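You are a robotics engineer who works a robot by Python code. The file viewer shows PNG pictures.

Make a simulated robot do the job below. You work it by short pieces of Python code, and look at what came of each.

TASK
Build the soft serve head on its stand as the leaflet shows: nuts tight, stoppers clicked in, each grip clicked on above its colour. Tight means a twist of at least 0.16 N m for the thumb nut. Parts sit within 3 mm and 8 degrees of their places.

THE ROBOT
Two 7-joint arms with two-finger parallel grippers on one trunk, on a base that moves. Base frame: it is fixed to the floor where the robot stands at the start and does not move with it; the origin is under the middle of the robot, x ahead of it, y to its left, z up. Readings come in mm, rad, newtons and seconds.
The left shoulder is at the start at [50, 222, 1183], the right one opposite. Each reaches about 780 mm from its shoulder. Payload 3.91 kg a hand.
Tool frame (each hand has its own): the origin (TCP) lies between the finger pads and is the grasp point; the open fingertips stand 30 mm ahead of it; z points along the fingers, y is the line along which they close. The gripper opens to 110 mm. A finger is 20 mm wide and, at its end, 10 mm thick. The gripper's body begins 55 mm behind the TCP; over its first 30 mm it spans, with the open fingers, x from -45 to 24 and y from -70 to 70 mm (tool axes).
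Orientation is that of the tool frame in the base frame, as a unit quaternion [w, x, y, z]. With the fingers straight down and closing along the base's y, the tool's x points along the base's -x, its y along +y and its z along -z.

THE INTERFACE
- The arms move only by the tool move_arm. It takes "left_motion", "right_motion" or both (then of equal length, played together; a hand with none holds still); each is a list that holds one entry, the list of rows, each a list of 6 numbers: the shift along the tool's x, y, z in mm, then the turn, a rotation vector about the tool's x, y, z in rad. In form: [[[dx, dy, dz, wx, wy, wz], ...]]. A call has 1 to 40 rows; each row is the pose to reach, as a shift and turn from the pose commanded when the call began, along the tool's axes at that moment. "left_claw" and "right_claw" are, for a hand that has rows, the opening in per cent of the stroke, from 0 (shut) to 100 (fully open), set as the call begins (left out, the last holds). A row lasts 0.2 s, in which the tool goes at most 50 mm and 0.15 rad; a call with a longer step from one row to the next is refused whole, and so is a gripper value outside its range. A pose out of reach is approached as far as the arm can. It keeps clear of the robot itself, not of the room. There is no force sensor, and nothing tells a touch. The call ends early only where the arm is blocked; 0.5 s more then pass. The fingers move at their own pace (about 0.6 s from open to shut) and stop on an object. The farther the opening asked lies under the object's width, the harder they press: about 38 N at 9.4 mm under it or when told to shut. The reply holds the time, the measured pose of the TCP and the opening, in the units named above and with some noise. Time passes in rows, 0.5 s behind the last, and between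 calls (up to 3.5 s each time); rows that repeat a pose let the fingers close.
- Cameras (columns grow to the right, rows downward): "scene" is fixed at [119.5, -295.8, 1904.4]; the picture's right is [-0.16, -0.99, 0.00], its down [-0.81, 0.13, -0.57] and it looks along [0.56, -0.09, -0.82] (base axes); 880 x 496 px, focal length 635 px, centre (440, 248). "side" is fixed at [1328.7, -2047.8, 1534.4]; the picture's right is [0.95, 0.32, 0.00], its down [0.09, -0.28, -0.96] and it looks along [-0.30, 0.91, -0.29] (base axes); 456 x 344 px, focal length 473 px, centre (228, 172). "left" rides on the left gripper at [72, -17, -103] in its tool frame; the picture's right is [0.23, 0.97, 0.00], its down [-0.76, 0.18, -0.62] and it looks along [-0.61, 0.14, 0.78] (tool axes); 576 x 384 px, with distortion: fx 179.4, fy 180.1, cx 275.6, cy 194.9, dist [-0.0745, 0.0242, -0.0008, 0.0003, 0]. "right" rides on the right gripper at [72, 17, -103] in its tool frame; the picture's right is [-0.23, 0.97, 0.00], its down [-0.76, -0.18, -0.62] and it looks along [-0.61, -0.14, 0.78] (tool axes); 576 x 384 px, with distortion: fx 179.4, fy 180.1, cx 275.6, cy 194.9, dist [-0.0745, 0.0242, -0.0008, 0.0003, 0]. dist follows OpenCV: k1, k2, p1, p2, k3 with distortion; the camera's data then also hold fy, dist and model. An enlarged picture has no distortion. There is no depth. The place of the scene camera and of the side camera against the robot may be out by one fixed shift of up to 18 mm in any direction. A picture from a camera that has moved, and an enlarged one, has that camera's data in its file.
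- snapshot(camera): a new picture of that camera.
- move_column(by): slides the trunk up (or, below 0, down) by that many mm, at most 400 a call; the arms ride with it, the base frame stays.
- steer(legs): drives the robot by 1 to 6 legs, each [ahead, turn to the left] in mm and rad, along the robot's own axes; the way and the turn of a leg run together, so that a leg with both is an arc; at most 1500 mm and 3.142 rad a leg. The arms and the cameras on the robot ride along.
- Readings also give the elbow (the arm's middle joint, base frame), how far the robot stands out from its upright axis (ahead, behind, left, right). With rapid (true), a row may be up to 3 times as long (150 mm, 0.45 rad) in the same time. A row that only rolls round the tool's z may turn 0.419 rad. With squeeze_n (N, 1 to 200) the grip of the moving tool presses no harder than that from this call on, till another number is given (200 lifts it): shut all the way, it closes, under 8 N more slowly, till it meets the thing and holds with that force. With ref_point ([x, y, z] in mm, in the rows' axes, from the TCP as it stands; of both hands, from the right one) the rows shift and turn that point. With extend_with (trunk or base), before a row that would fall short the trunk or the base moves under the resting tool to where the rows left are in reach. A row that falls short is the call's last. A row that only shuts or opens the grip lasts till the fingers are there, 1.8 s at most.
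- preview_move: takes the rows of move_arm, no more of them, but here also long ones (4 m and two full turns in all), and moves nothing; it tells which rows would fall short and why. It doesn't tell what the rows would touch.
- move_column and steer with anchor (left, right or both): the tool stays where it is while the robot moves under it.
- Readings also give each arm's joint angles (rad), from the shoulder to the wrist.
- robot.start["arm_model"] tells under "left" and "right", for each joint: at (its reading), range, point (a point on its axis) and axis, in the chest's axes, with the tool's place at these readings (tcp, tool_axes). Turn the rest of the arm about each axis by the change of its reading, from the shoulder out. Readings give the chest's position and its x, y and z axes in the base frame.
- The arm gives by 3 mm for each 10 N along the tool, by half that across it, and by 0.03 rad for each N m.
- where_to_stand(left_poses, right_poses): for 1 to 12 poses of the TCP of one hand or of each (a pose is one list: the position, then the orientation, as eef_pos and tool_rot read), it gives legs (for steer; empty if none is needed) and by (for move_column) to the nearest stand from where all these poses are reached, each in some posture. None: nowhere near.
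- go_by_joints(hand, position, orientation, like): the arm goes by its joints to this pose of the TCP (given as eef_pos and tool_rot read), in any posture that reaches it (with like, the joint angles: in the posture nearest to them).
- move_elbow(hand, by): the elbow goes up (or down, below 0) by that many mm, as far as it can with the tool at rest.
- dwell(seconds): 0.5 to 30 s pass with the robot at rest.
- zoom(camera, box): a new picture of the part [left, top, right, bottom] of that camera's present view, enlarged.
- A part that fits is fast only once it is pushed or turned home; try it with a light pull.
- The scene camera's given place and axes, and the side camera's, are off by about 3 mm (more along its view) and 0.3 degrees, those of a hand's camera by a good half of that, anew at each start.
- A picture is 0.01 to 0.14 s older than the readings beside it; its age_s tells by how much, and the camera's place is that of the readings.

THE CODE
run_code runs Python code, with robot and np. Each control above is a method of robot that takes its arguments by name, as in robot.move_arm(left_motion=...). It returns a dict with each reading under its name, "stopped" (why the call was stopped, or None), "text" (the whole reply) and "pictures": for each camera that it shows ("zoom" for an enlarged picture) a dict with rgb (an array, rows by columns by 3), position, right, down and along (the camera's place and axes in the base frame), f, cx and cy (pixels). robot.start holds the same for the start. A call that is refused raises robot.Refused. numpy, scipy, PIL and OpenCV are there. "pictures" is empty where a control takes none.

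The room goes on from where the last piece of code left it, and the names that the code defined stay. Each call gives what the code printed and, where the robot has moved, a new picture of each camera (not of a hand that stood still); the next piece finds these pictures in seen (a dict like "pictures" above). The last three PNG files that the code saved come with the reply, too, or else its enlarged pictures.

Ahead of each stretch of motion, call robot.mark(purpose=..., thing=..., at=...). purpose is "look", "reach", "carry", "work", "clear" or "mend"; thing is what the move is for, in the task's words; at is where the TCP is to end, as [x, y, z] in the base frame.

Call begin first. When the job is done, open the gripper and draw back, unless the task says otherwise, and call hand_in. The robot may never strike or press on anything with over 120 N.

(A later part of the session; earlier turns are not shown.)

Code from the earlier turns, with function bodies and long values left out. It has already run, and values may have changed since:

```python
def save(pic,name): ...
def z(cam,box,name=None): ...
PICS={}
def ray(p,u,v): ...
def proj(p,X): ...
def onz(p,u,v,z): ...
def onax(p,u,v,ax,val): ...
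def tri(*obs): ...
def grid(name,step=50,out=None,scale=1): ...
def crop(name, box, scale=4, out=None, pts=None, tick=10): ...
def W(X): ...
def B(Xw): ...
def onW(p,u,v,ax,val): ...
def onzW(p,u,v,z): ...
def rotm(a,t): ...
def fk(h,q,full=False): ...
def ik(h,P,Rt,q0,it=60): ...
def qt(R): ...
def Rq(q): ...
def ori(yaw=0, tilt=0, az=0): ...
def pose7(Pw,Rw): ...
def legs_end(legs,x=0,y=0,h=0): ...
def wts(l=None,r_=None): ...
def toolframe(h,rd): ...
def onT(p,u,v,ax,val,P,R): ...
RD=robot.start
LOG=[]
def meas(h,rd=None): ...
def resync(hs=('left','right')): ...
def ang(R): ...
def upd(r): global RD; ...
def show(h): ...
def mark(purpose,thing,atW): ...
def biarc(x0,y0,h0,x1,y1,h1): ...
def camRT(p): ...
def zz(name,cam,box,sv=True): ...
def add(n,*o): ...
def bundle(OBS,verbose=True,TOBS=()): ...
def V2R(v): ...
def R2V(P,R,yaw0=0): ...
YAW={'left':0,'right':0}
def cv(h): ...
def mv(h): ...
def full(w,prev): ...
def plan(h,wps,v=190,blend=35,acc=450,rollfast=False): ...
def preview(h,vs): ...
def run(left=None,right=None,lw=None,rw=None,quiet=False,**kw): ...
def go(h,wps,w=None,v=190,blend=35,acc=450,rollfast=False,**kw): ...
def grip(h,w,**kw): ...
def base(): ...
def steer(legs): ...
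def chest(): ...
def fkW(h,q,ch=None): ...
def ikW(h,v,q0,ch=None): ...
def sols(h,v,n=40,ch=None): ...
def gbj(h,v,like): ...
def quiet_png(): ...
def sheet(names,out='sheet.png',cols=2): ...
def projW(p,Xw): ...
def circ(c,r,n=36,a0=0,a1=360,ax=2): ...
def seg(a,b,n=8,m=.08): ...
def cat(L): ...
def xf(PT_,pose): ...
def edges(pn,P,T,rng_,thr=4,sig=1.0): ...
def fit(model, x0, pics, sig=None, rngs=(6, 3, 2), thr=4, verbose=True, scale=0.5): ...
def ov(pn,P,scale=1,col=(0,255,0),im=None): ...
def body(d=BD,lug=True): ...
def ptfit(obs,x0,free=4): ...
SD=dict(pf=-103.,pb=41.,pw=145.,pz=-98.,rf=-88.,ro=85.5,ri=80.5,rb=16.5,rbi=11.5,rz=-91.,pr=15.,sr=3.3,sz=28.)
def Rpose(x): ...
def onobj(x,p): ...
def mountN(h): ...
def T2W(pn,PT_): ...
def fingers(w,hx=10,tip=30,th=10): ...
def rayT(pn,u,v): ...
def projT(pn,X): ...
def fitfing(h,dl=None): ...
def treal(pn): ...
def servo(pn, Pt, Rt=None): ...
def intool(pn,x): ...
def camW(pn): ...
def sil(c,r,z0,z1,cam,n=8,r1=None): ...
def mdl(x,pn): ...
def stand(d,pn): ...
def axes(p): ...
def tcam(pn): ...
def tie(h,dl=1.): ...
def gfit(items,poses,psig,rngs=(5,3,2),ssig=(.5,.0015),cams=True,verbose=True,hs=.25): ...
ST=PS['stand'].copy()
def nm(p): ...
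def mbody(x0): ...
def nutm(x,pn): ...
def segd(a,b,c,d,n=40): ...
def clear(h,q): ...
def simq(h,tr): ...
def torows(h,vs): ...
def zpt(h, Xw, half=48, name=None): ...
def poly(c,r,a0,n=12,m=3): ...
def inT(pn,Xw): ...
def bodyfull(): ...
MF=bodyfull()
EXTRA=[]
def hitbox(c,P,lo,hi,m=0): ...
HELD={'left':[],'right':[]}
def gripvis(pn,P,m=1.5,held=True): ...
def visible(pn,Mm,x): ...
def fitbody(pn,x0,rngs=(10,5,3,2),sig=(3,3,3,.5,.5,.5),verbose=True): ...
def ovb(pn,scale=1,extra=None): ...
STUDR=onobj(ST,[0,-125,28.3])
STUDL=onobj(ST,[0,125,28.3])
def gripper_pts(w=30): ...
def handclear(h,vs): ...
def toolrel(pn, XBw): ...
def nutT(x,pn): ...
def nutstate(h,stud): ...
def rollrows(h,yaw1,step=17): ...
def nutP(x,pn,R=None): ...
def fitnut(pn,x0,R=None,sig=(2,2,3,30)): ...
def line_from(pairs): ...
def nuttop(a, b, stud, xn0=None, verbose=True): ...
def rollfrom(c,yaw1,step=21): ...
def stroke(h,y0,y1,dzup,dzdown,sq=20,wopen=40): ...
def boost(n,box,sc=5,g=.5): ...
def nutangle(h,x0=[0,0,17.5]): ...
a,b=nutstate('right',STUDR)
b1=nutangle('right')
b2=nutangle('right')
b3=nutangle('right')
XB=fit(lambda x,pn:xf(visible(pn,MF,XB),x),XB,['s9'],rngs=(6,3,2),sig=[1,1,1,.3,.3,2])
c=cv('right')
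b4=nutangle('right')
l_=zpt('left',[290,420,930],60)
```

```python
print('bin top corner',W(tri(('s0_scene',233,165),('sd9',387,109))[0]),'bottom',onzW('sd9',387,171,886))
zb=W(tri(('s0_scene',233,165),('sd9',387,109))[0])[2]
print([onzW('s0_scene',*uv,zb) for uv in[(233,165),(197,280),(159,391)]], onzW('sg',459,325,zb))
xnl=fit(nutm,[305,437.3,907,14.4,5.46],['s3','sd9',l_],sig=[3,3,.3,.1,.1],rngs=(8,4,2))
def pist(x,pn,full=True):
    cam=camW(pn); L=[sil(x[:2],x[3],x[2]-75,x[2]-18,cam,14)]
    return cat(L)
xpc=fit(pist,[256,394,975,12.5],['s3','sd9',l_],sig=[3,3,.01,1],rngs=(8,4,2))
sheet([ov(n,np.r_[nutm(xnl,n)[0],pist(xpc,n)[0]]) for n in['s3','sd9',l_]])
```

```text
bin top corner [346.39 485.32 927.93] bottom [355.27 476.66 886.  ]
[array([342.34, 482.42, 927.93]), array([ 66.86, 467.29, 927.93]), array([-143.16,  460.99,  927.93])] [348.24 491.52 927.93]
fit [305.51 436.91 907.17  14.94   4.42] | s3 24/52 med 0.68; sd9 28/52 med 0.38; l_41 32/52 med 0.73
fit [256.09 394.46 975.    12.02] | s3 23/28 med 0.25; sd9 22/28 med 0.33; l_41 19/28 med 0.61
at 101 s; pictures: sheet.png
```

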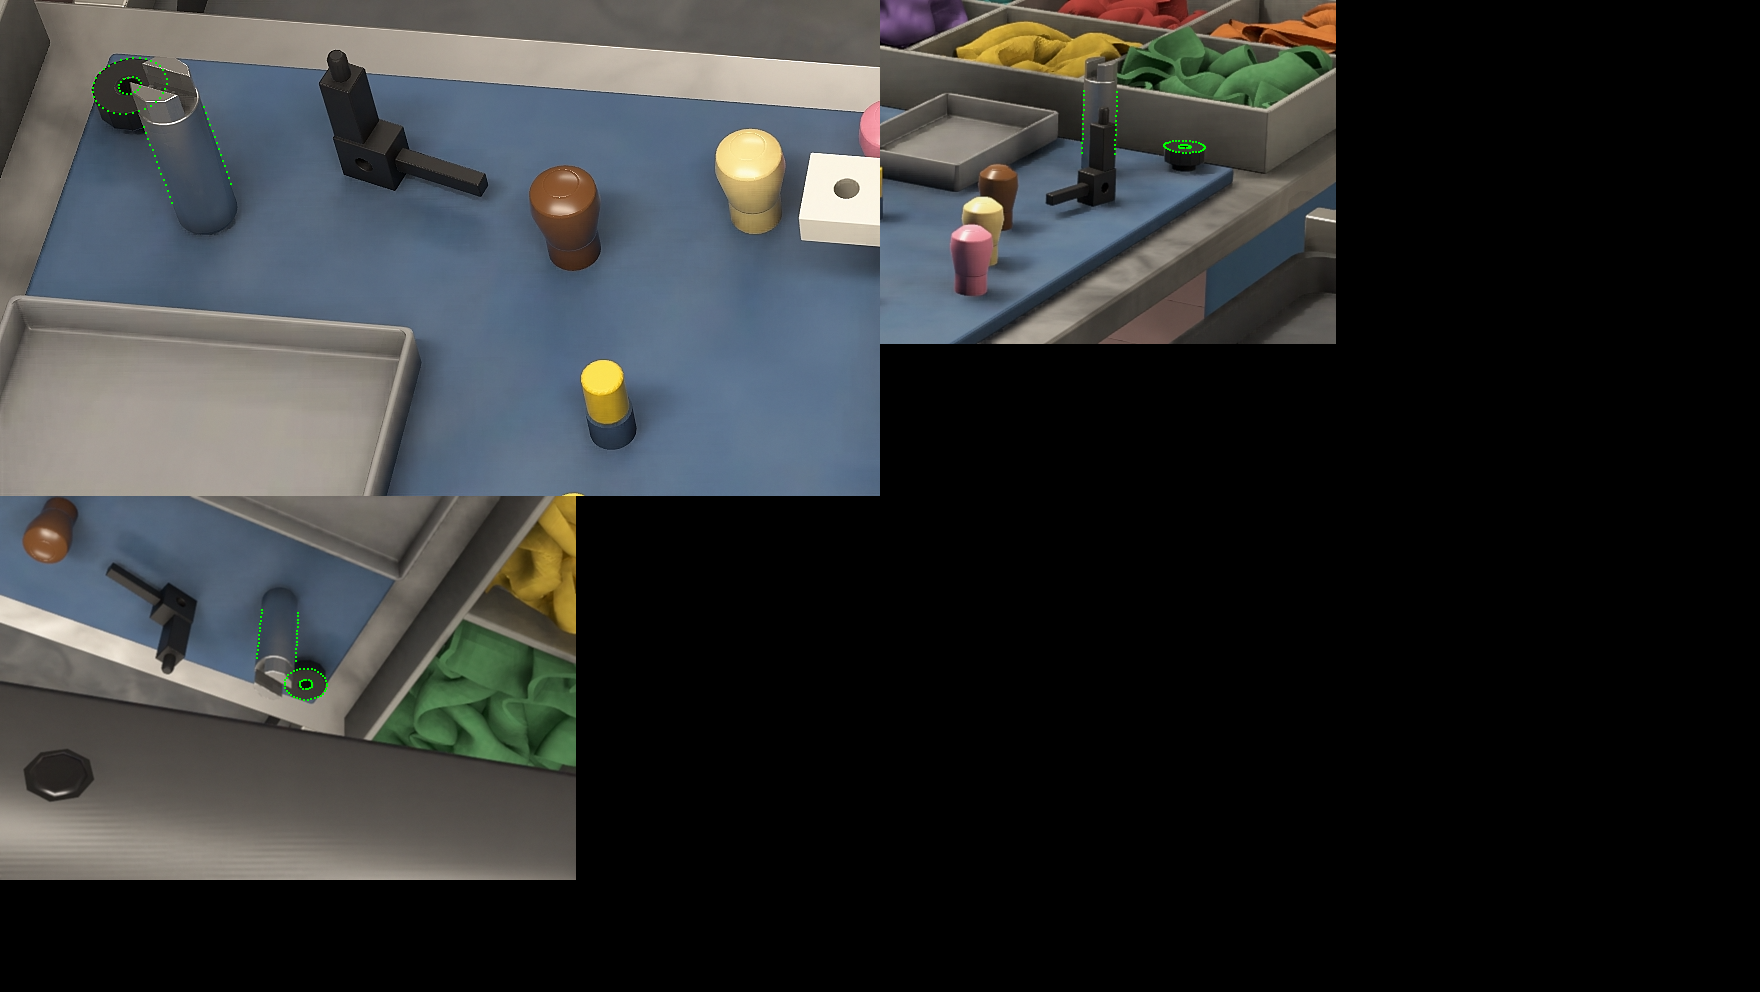

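```python
def lean(t,az): return [t*np.cos(np.radians(az)),t*np.sin(np.radians(az))]
def vat(Xw,yaw,t=0,az=None,tz=0,back=0,txy=(0,0)):
    # pose whose tool point (txy,tz) lies at Xw, drawn back along the fingers
    v=np.r_[0,0,0,yaw,lean(t,yaw if az is None else az)]; R=V2R(v); v[:3]=np.array(Xw[:3],float)-R@[txy[0],txy[1],tz+back]; return v
NL=np.array([305.5,437,907.]); vgL=vat(NL,20,11,tz=20.5); vpL=vat(NL,20,11,tz=20.5,back=38)
trL=plan('left',[[70,345,1100,8,2,1],vat(NL,20,11,tz=20.5,back=110),vpL],blend=[70,40,0],v=[220,220,120])
preview('left',trL+[vgL]); print([np.round(q,2) for q in simq('left',trL+[vgL])[-2:]])
c=cv('right')
trR=[c]+plan('right',[c+[0,0,45,0,0,0],[-25,-200,1130,-180]],blend=[20,0],v=[120,230],acc=600)
print(handclear('right',trR)); preview('right',trR)
```

```text
preview left every row is in reach
[array([ 1.64,  0.82, -1.92,  0.72, -1.42,  1.25, -2.54]), array([ 1.54,  0.75, -1.91,  0.59, -1.38,  1.19, -2.61])]
[(20, 111), (26, 117), (37, 129), (41, 132), (40, 128), (38, 122), (38, 116), (39, 109), (41, 103), (45, 97), (49, 92), (54, 88), (61, 84), (67, 82), (75, 81), (82, 81), (88, 81), (94, 83), (98, 84), (99, 85)]
preview right every row is in reach
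at 101 s; pictures: scene, side
```

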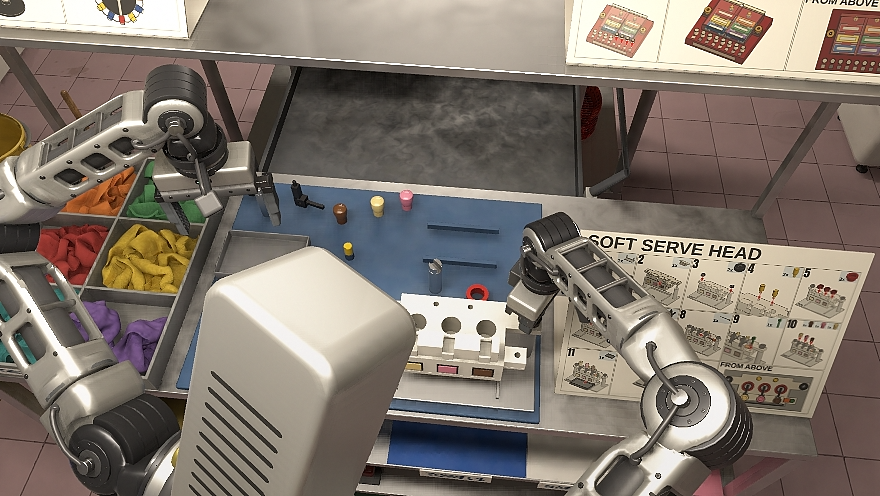

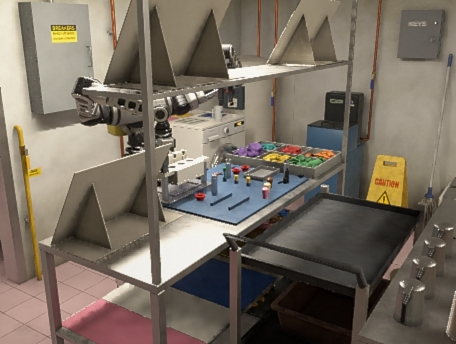

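```python
mark('clear','thumb nut',[-25,-200,1130])
grip('right',54,quiet=True); HELD['right']=[]
mark('reach','thumb nut',vgL[:3])
run(left=trL,right=trR[1:],lw=42)
a=zpt('left',NL,75)
x=fit(nutm,[*NL,14.4,5.46],[a],sig=[3,3,.2,.1,.1],rngs=(12,6,3)); print(tcam(a)[0])
sheet([ov(a,nutm(x,a)[0],scale=1.5)],cols=1)
```

```text
left W [293.79 433.24 963.6 ] err [-1.22  0.06 -0.83] rot err(deg) [-0.26  0.01 -0.24] w 42.0 q [ 1.64  0.82 -1.92  0.74 -1.43  1.25 -2.54] elb [ -20.  469. 1192.] chest z 1181.9 t 106.2
right W [ -25.6  -199.23 1129.5 ] err [-0.6   0.77 -0.5 ] rot err(deg) [ 0.03 -0.23  0.13] w 54.0 q [ 2.09  0.65 -1.9   1.47 -1.17  1.61  0.41] elb [-298. -299. 1298.] chest z 1181.9 t 106.2
fit [306.86 436.18 907.02  14.72   4.21] | l_42 37/52 med 0.59
[293.28 432.56 962.78]
at 106 s; pictures: scene, right, left, side, sheet.png
```

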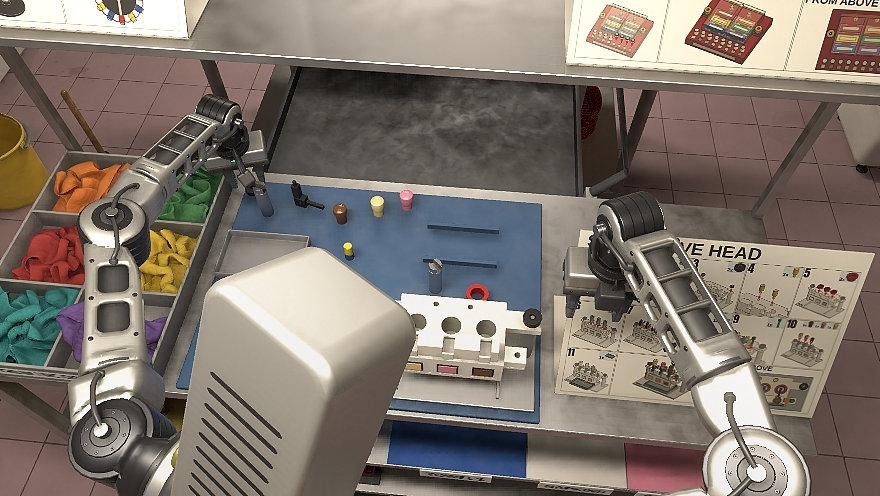

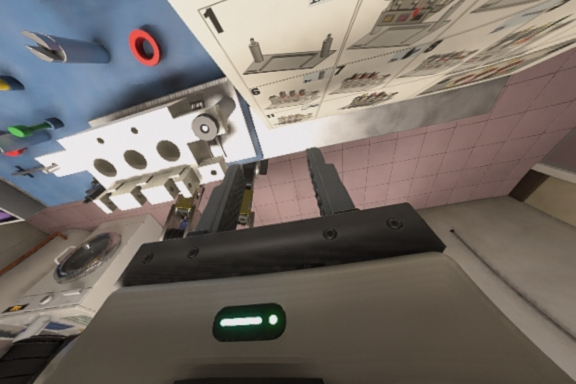

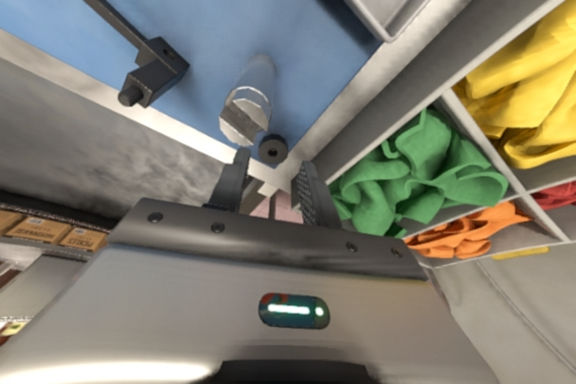

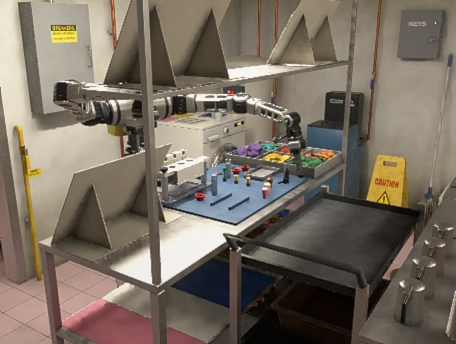

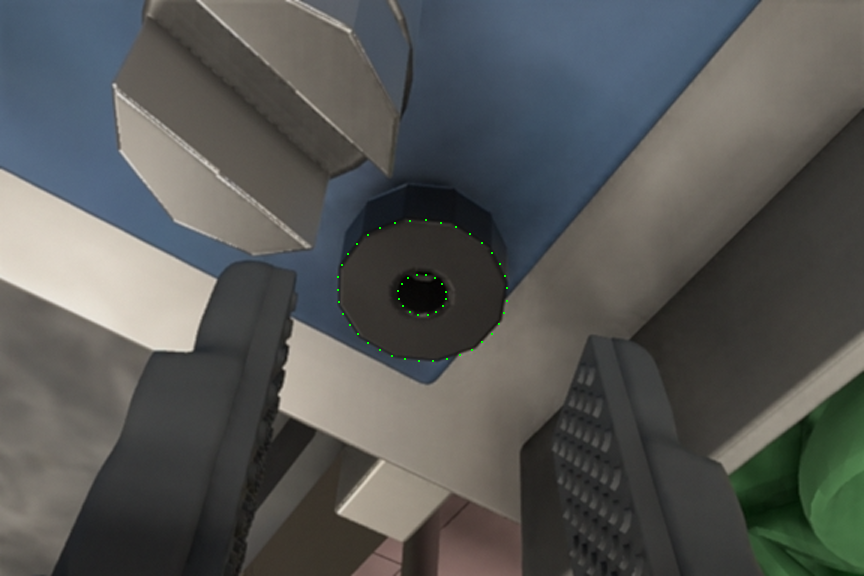

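```python
PICS['lc0']=dict(seen['left'],cam='left'); zz('lc1','left',[195,40,305,160],sv=False); zz('lc2','left',[60,0,220,120],sv=False)
print('wall top',onzW(a,725,470,928),onzW(a,864*0+575,360/1.5,928),onzW(a,725/1.5,470/1.5,928)); print('wall foot',onzW(a,633/1.5,338/1.5,882),onzW(a,864/1.5,108/1.5,882))
R=V2R(vgL); Pt=np.array([306.6,436.3,907.])-R@[0,0,20.5]
vg=servo(a,Pt,R); print(vg)
for sx in(-10,10): print('finger corner',Pt+R@[sx,21+15,4],Pt+R@[sx,21+10,30])
```

```text
wall top [302.73 612.34 928.  ] [264.98 491.47 928.  ] [294.5  491.89 928.  ]
wall foot [307.24 487.37 882.  ] [247.58 486.82 882.  ]
[304.65 435.58 928.76  20.14  10.18   3.73]
finger corner [300.55 472.41 925.1 ] [306.93 469.41 899.58]
finger corner [282.1  465.69 921.29] [288.48 462.69 895.77]
at 106 s; pictures: 237_zoom.png, 238_zoom.png
```

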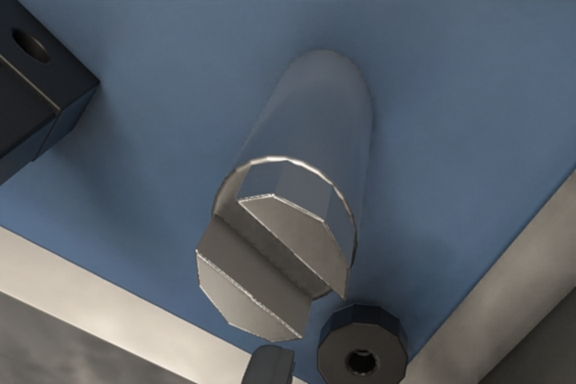

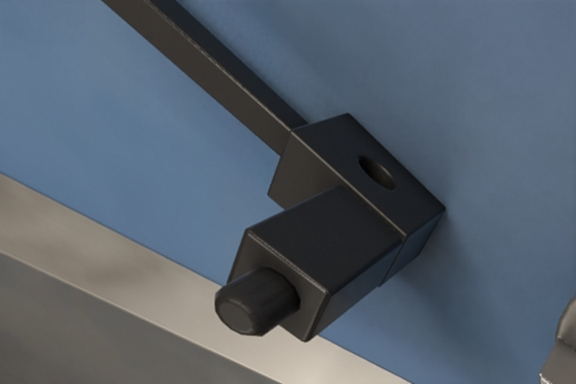

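```python
go('left',[vg],v=70); grip('left',0,squeeze_n=24)
b=nm('l'); zz(b,'left',[225,135,325,202],sv=False)
def nutW(x,pn): return poly(x[:3],14.9,x[3],12,5)
best=None
for ph in range(0,30,5):
    x=fit(nutW,[306.6,436.3,907,ph],[b],sig=[2,2,.2,30],rngs=(10,5,2),verbose=False,thr=2)
    e,n,ok=edges(b,*nutW(x,b),2,2); sc=(abs(((projW(b,nutW(x,b)[0])-e)*n).sum(1))[ok]<.6).sum()
    if best is None or sc>best[0]: best=(sc,x)
x=best[1]; NUTL=inT(b,x); print(best,NUTL,tcam(b)[0])
sheet([ov(b,nutW(x,b)[0],scale=1.5)],cols=1)
```

```text
left W [303.57 436.15 928.  ] err [-1.08  0.57 -0.76] rot err(deg) [-0.2  -0.14 -0.38] w 42.0 q [ 1.53  0.73 -1.88  0.54 -1.39  1.2  -2.64] elb [ -12.  444. 1166.] chest z 1181.9 t 107.4
left W [304.57 436.31 928.5 ] err [-0.08  0.72 -0.26] rot err(deg) [ 0.01 -0.2   0.11] w 28.6 q [ 1.53  0.73 -1.88  0.54 -1.39  1.2  -2.63] elb [ -12.  444. 1170.] chest z 1181.9 t 108.4
(np.int64(36), array([304.89, 436.33, 909.15,  12.91])) [ 1.86 -0.18 19.72] [303.   435.85 928.85]
at 108 s; pictures: scene, left, side, sheet.png
```

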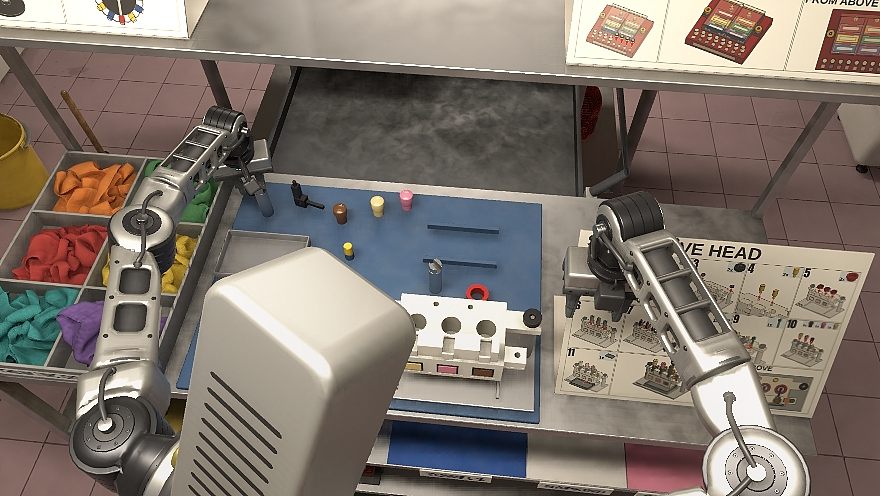

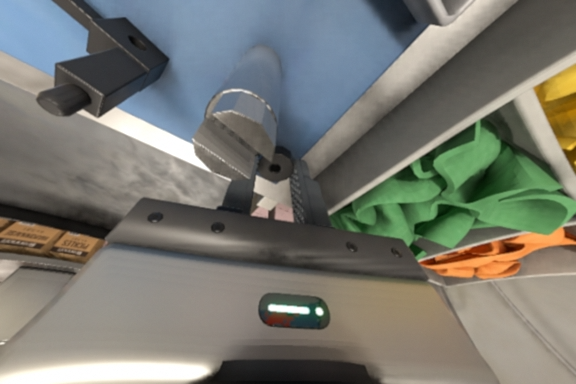

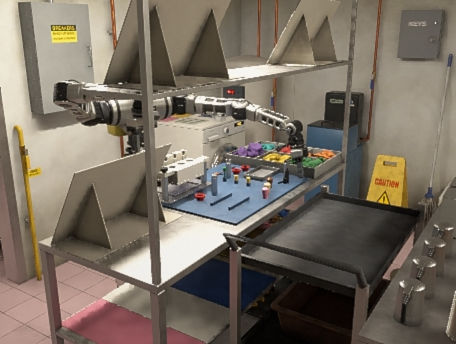

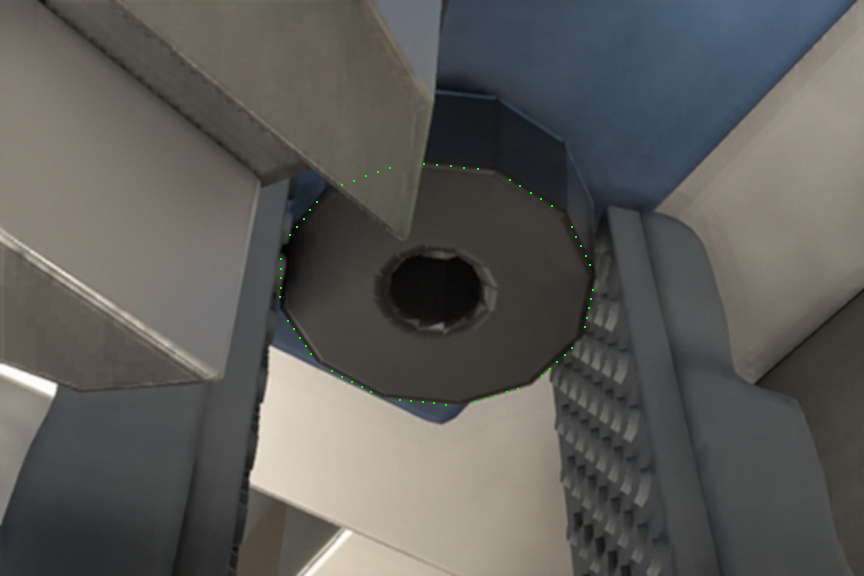

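```python
c_=camW(b); X=c_+(x[:3]-c_)*(907-c_[2])/(x[2]-c_[2]); NUTL=inT(b,X); Pt,Rt=tcam(b); AXL=Rt.T@[0,0,-1.]; print(X,NUTL,AXL)
NBASE=NUTL+15*AXL
c=cv('left'); R=V2R(c)
vs=np.r_[STUDL+[0,0,10]-R@NBASE,c[3:]]
mark('carry','thumb nut',vs[:3]-[0,0,16])
tr=plan('left',[np.r_[c[:3]-R[:,2]*115,c[3:]],[60,190,1090],vs+[0,0,18,0,0,0],vs],blend=[35,70,12,0],v=[130,230,200,70])
preview('left',tr); run(left=tr)
HELD['left']=[([-17,-15,16],[17,15,37])]; EXTRA.append(([-15,-140,0],[15,-110,15]))
zz('s11','scene',[400,285,555,415],sv=False)
XB=fit(lambda x,pn:xf(visible(pn,MF,XB),x),XB,['s11'],rngs=(6,3,2),sig=[1,1,.2,.3,.1,.1])
a=nm('l'); zz(a,'left',[40,0,400,240],sv=False); fitbody(a,XB)
P,R=toolrel(a,XB); print(tcam(a)[0],P,'nut base - stud',P+R@NBASE-STUDL)
d_=zpt('side',STUDL+[0,0,10],38); b=nm('l'); zz(b,'left',[225,115,325,202],sv=False)
sheet([ovb(a),ov(b,T2W(b,circ(NUTL,1,8))[0]),ov(d_,np.array([STUDL,P+R@NBASE]))])
```

```text
[306.5  437.28 907.  ] [ 0.47  0.15 22.17] [0.19 0.   0.98]
preview left every row is in reach
left W [  -3.77  125.28 1070.  ] err [-0.21  0.14 -0.06] rot err(deg) [ 0.02  0.18 -0.  ] w 28.7 q [ 2.05  0.55 -1.86  1.97 -1.37  1.48 -1.09] elb [ -23.  398. 1298.] chest z 1182.5 t 112.2
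fit [   1.11    1.73 1009.24    0.18   -0.03   -0.1 ] | s11 323/361 med 0.20
fit [   2.68    1.59 1009.27    0.16    0.02   -0.32] | l_44 180/383 med 0.15
[  -2.84  124.94 1068.89] [  -4.23  125.13 1068.77] nut base - stud [-0.98 -0.06  8.68]
at 112 s; pictures: scene, left, side, sheet.png
```

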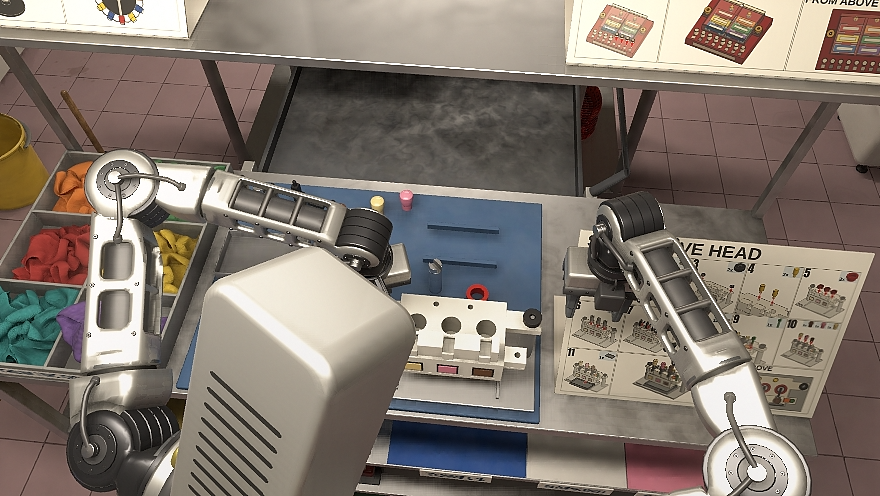

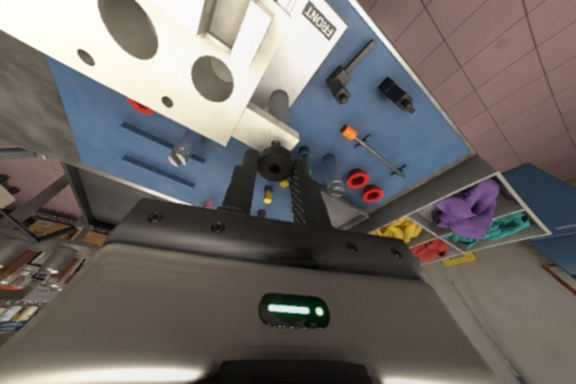

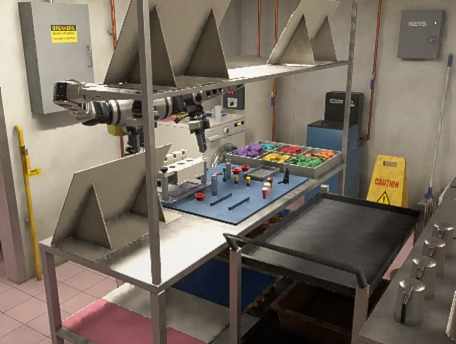

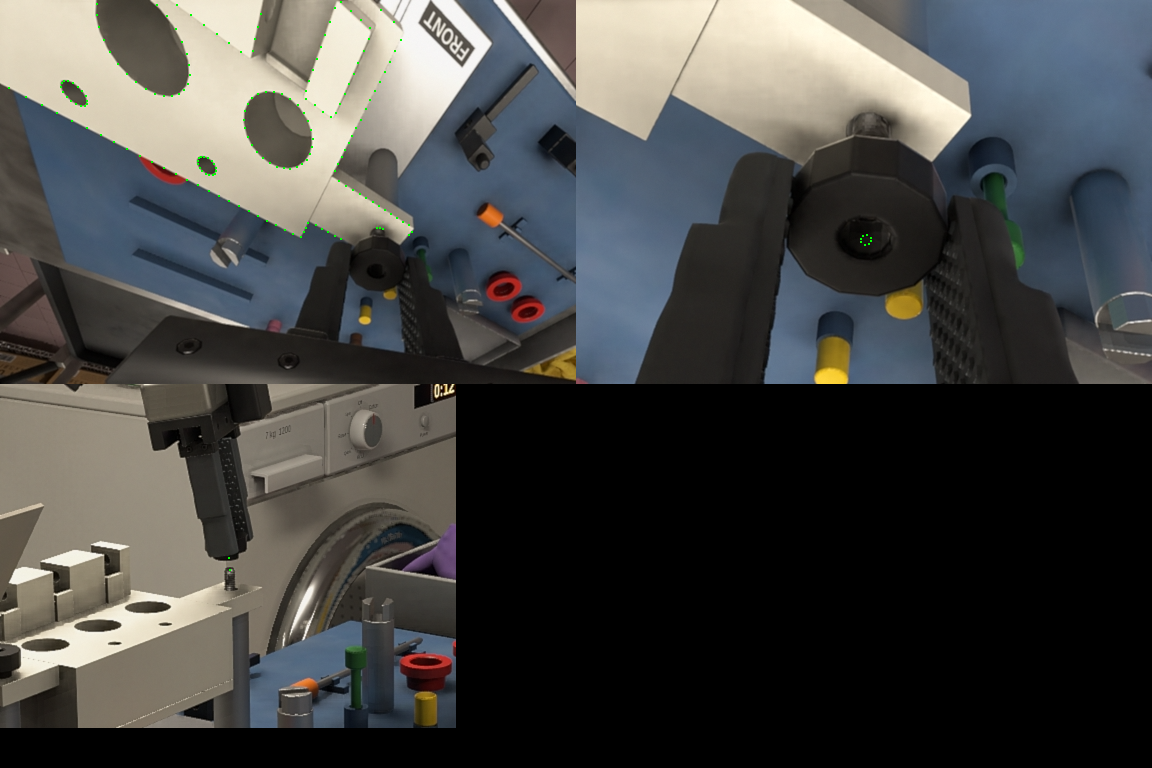

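```python
c=cv('left'); go('left',[c+[1,0,-5,0,0,0],c+[1,0,-16.5,0,0,0]],v=28,blend=3)
a=nm('l'); zz(a,'left',[40,0,400,240],sv=False); fitbody(a,XB)
P,R=toolrel(a,XB); print(tcam(a)[0],P,'nut base - stud',P+R@NBASE-STUDL)
d_=zpt('side',STUDL+[0,0,10],38); b=nm('l'); zz(b,'left',[225,115,325,202],sv=False)
sheet([ov(b,T2W(b,circ(NUTL,1,8))[0]),ov(d_,np.array([STUDL,P+R@NBASE]))])
for y in (300,280,260,-40,-60):
    q,e=ikW('left',[0,126.5,1050,y,0,0],np.r_[RD['left_joint angles'][:6],np.clip(-1.09+np.radians(y-20),-2.9,2.9)]); print(y,q,e)
```

```text
left W [  -0.33  125.57 1052.  ] err [ 2.23  0.43 -1.56] rot err(deg) [0.06 0.06 0.  ] w 28.7 q [ 2.02  0.55 -1.88  1.98 -1.41  1.45 -1.08] elb [ -22.  396. 1292.] chest z 1184.2 t 113.4
fit [   2.05    0.83 1009.29    0.13   -0.04   -0.38] | l_47 165/363 med 0.12
[  -2.01  124.92 1052.07] [  -2.85  125.81 1052.07] nut base - stud [ 0.49  0.68 -8.02]
300 [ 2.6   0.09 -2.55  1.92 -0.41  0.8   2.98] 79.48809187218153
280 [ 2.47  0.28 -2.51  1.9  -0.74  0.93  2.98] 0.2479077959426334
260 [ 1.97  0.61 -1.86  1.9  -1.28  1.42  2.96] 0.014383301314156847
-40 [ 1.96  0.61 -1.85  1.9  -1.29  1.43 -2.27] 0.025514935974915953
-60 [ 1.96  0.61 -1.85  1.9  -1.29  1.43 -2.62] 0.025521182553695957
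at 113 s; pictures: scene, left, side, sheet.png
```

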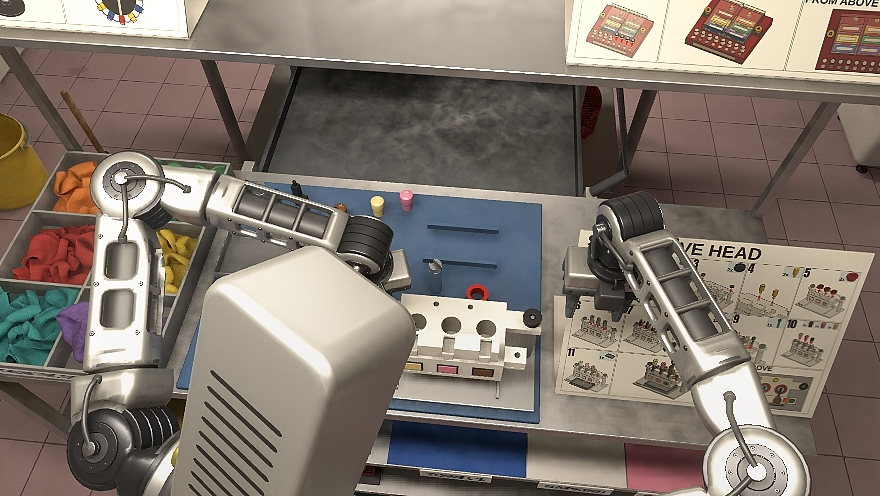

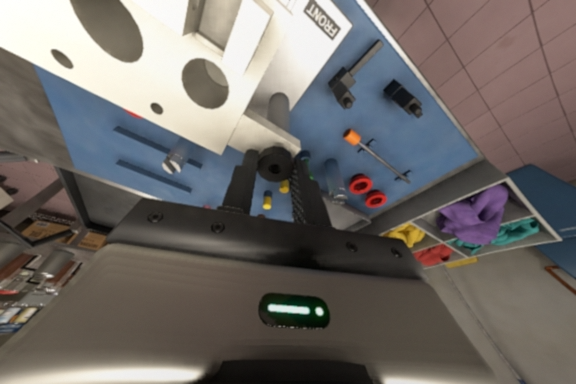

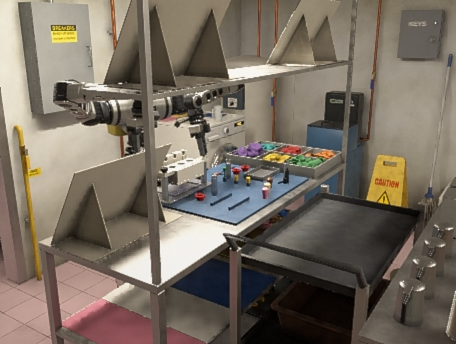

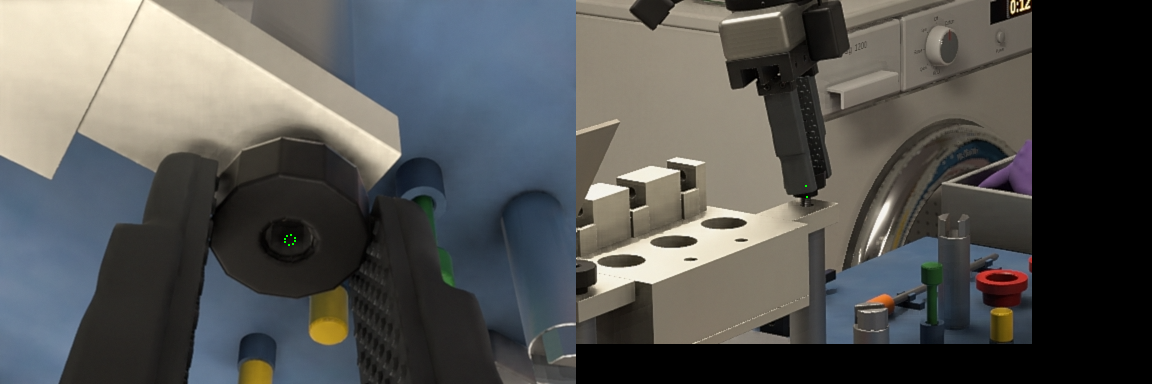

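```python
mark('work','thumb nut',[STUDL[0],STUDL[1],1045])
c=cv('left'); v1=np.array([0.2,126.6,1050.8,50,0,0])
tr=plan('left',[v1],v=200,acc=700)
run(left=[c]+tr+rollfrom(v1,252),lw=40)
a=nm('l'); zz(a,'left',[110,30,470,270],sv=False); fitbody(a,XB); P,R=toolrel(a,XB); print(tcam(a)[0],P,'axis at nut',P+R@[0,0,25]-STUDL)
b=nm('l'); zz(b,'left',[225,135,325,202],sv=False)
sheet([ovb(a),b])
```

```text
left W [  -1.84  127.35 1051.7 ] err [-2.04  0.75  0.9 ] rot err(deg) [-0.16  0.    0.32] w 40.6 q [ 2.33  0.44 -2.31  1.9  -0.97  1.09  2.67] elb [ -59.  381. 1366.] chest z 1184.5 t 117.6
fit [   0.69    2.43 1011.21    0.02   -0.17   -0.19] | l_50 15/15 med 0.13
[  -1.37  128.37 1051.85] [  -1.23  127.57 1050.19] axis at nut [-1.05  1.05  1.99]
at 118 s; pictures: scene, left, side, sheet.png
```

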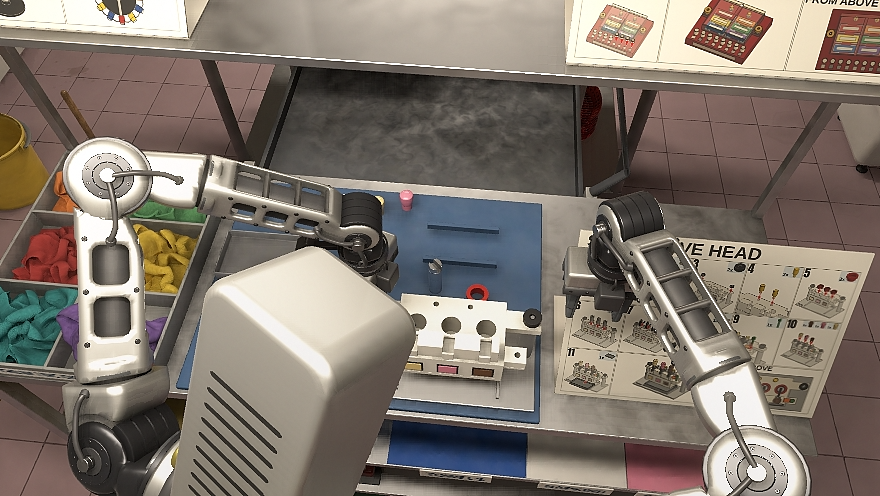

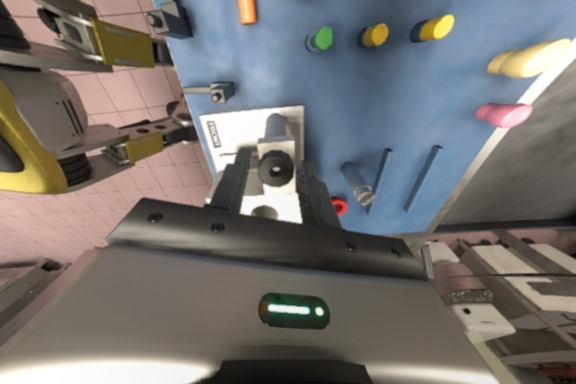

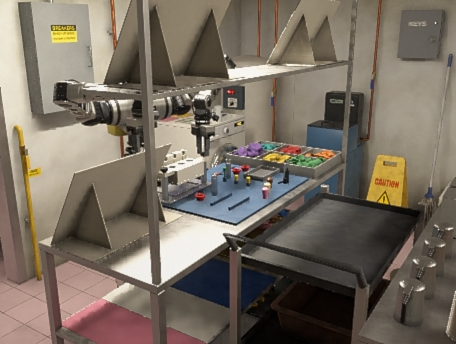

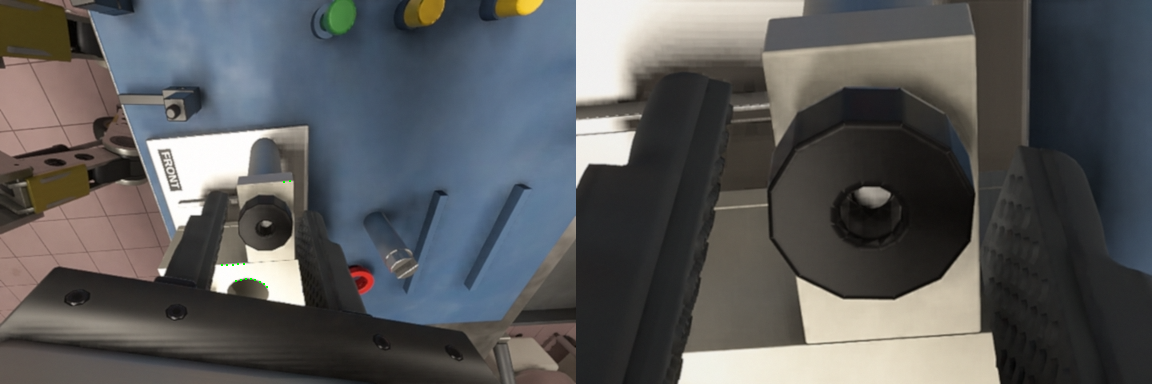

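```python
b0=b
c=cv('left'); c1=c+[.4,-.3,-3,0,0,0]
run(left=[c,c1]+rollfrom(c1,-72),lw=0,squeeze_n=20)
b=nm('l'); zz(b,'left',[225,135,325,202],sv=False)
sheet([boost(b0,(240,160,350,270),4),boost(b,(230,160,340,270),4),b])
```

```text
left W [   0.08  127.13 1050.9 ] err [-0.52  0.83  3.1 ] rot err(deg) [-0.41 -0.04 -0.  ] w 27.1 q [ 1.86  0.63 -1.72  1.9  -1.35  1.51 -2.81] elb [ -13.  417. 1252.] chest z 1184.2 t 122.5
at 122 s; pictures: scene, left, side, sheet.png
```

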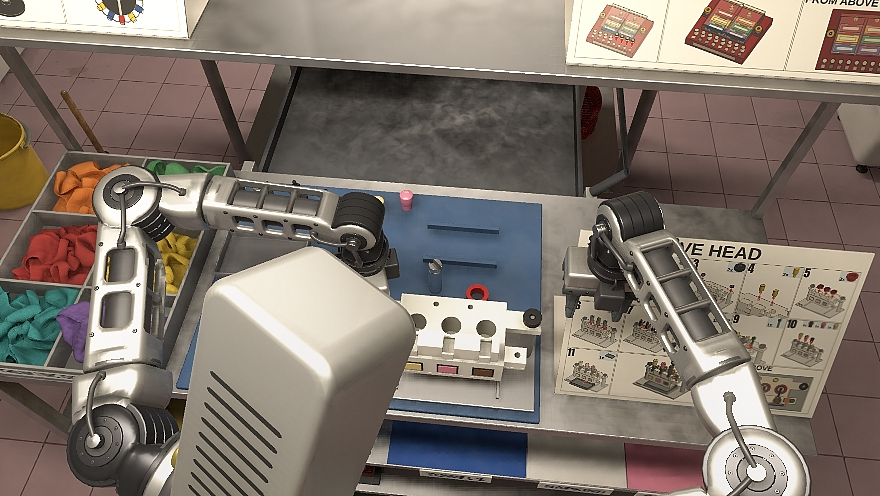

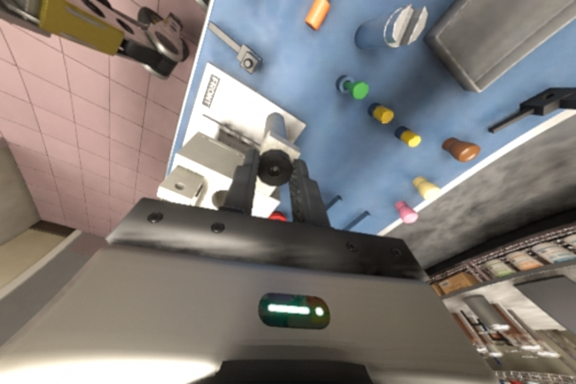

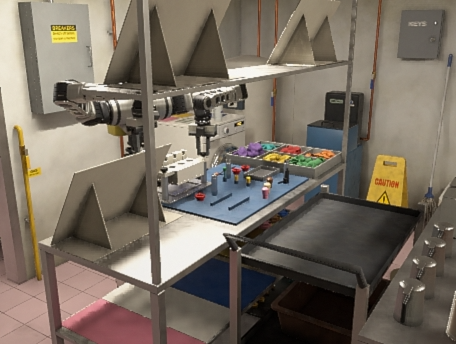

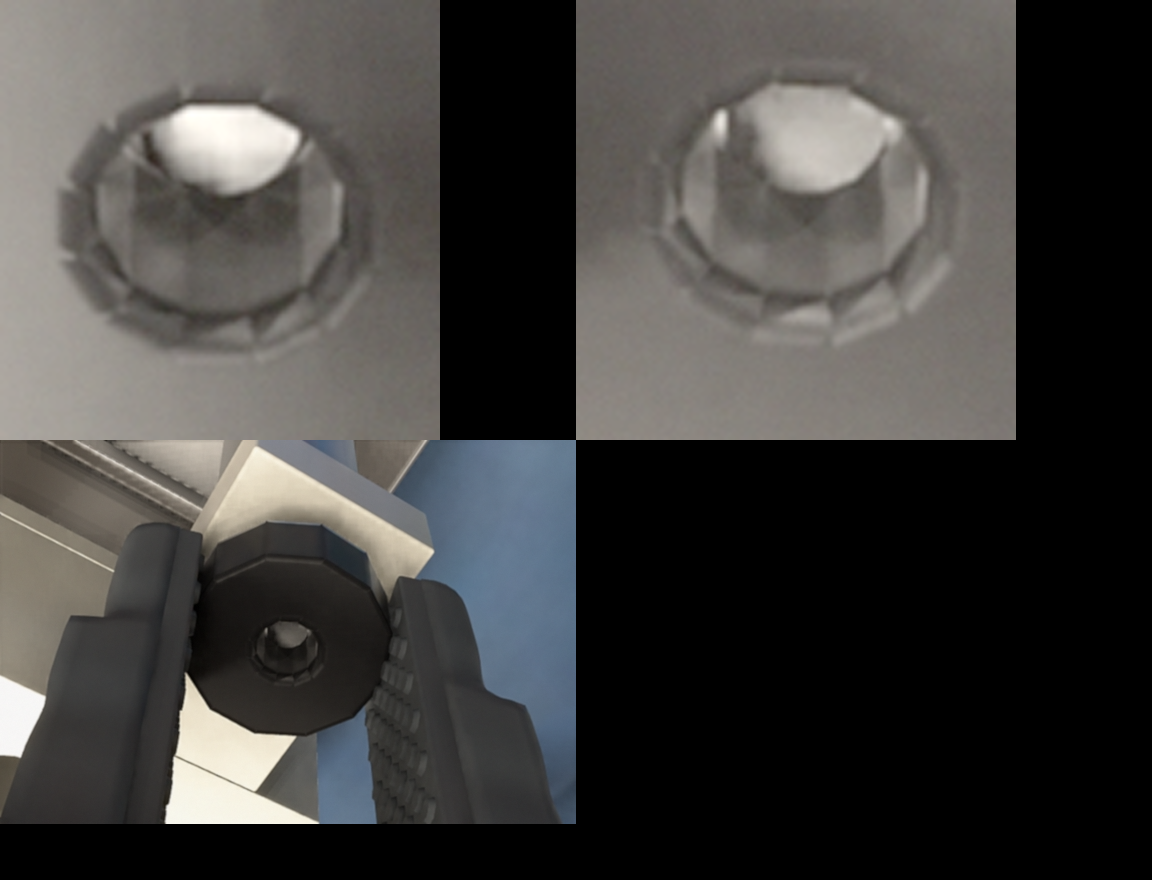

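```python
stroke('left',258,-74,1.0,1.6)
stroke('left',258,-74,.3,1.6)
stroke('left',258,-74,.3,1.6)
b=nutangle('left')
sheet([boost(b,(230,160,340,270),4),b])
```

```text
left W [   0.98  126.85 1048.7 ] err [0.38 0.55 1.5 ] rot err(deg) [-0.16 -0.04 -0.03] w 28.3 q [ 1.85  0.63 -1.72  1.9  -1.35  1.51 -2.84] elb [ -13.  415. 1250.] chest z 1180.5 t 131.6
left W [   0.46  126.09 1047.1 ] err [-0.14 -0.21  1.2 ] rot err(deg) [ 0.1  -0.06 -0.19] w 28.7 q [ 1.85  0.63 -1.72  1.9  -1.36  1.51 -2.84] elb [ -14.  416. 1248.] chest z 1182.8 t 140.8
left W [   0.95  126.22 1044.7 ] err [ 0.35 -0.08  0.1 ] rot err(deg) [-0.04  0.16 -0.19] w 27.3 q [ 1.84  0.63 -1.71  1.9  -1.36  1.52 -2.85] elb [ -11.  418. 1244.] chest z 1182.8 t 150.5
l_53 nut in tool [-1.42  0.06 18.03 10.  ] 41
  in hand 10.0  in world 5.7  yaw lag -0.26
at 150 s; pictures: scene, left, side, sheet.png
```

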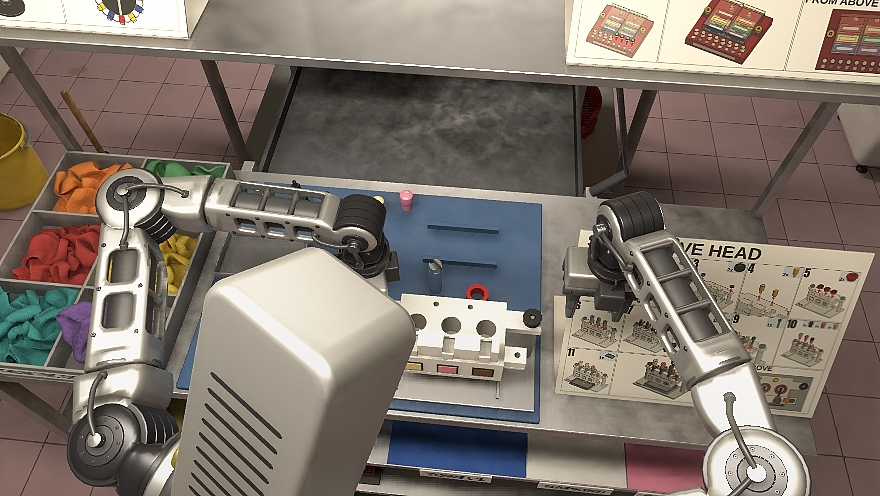

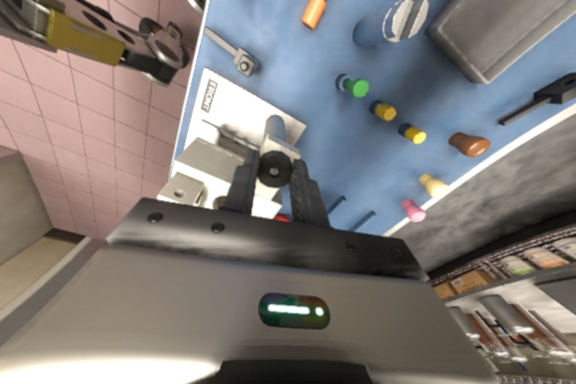

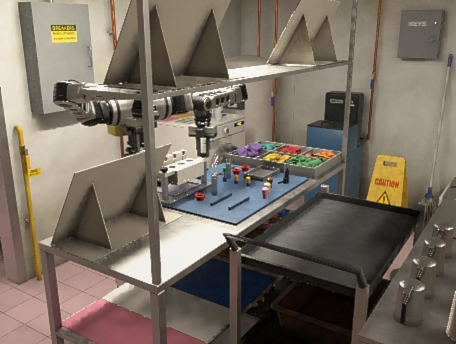

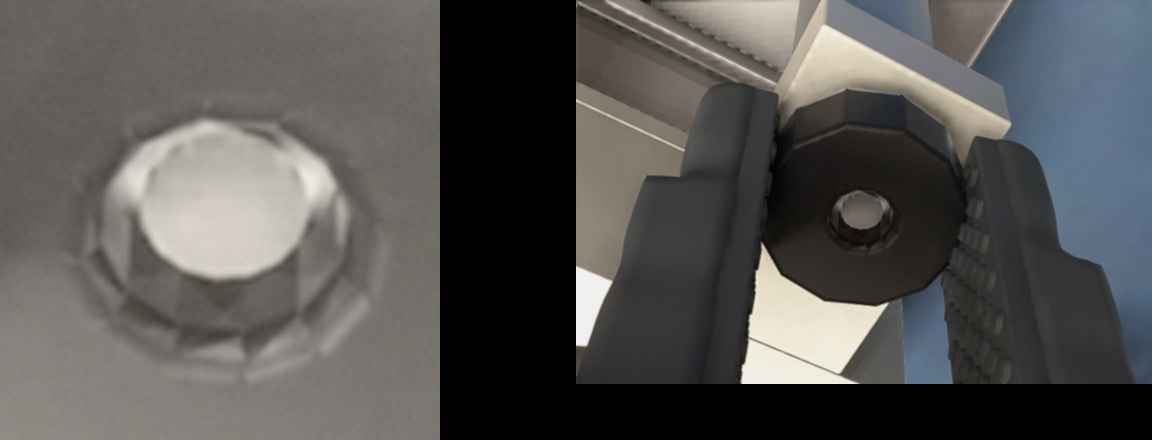

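```python
stroke('left',258,15,.2,1.2,sq=28)
b=nutangle('left'); ims=[b]
for y in (-10,-35,-55,-74):
    lag=mv('left')[3]-cv('left')[3]
    if lag>.7: break
    run(left=rollrows('left',y,9)); b=nutangle('left'); ims.append(b)
sheet([boost(b,(230,160,340,270),4),b])
```

```text
left W [  -0.28  125.38 1044.5 ] err [-0.88 -0.92  0.9 ] rot err(deg) [-0.08 -0.14  0.18] w 28.9 q [ 1.93  0.62 -1.82  1.9  -1.31  1.44 -1.3 ] elb [ -17.  412. 1265.] chest z 1183.1 t 158.9
l_54 nut in tool [ 0.54 -0.32 15.58  6.47] 42
  in hand 6.5  in world 8.7  yaw lag 0.20
left W [  -0.5   125.42 1044.5 ] err [-1.1  -0.88  0.9 ] rot err(deg) [-0.01  0.23 -0.46] w 27.4 q [ 1.89  0.62 -1.78  1.9  -1.33  1.47 -1.74] elb [ -14.  413. 1256.] chest z 1183.0 t 160.3
l_55 nut in tool [-1.46  0.   17.67 11.07] 43
  in hand 11.1  in world 8.6  yaw lag -0.35
left W [  -0.33  125.57 1044.6 ] err [-0.93 -0.73  1.  ] rot err(deg) [-0.09  0.13  0.4 ] w 28.8 q [ 1.87  0.63 -1.75  1.9  -1.34  1.49 -2.16] elb [ -11.  414. 1252.] chest z 1182.2 t 161.6
l_56 nut in tool [-1.18  0.04 17.54 16.85] 43
  in hand 16.9  in world 8.5  yaw lag 0.39
left W [  -0.09  125.43 1044.6 ] err [-0.69 -0.87  1.  ] rot err(deg) [-0.18  0.19 -0.37] w 27.5 q [ 1.85  0.63 -1.74  1.9  -1.35  1.49 -2.52] elb [ -12.  416. 1251.] chest z 1183.5 t 163.0
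l_57 nut in tool [-1.18  0.07 17.95 -3.28] 41
  in hand 26.7  in world 8.0  yaw lag -0.31
left W [   0.45  126.92 1044.5 ] err [-0.15  0.62  0.9 ] rot err(deg) [0.01 0.26 0.54] w 28.7 q [ 1.83  0.63 -1.71  1.9  -1.37  1.52 -2.83] elb [ -11.  414. 1244.] chest z 1183.4 t 164.2
l_58 nut in tool [-1.12  0.02 17.46  9.31] 39
  in hand 9.3  in world 7.2  yaw lag 0.50
at 164 s; pictures: scene, side, sheet.png
```

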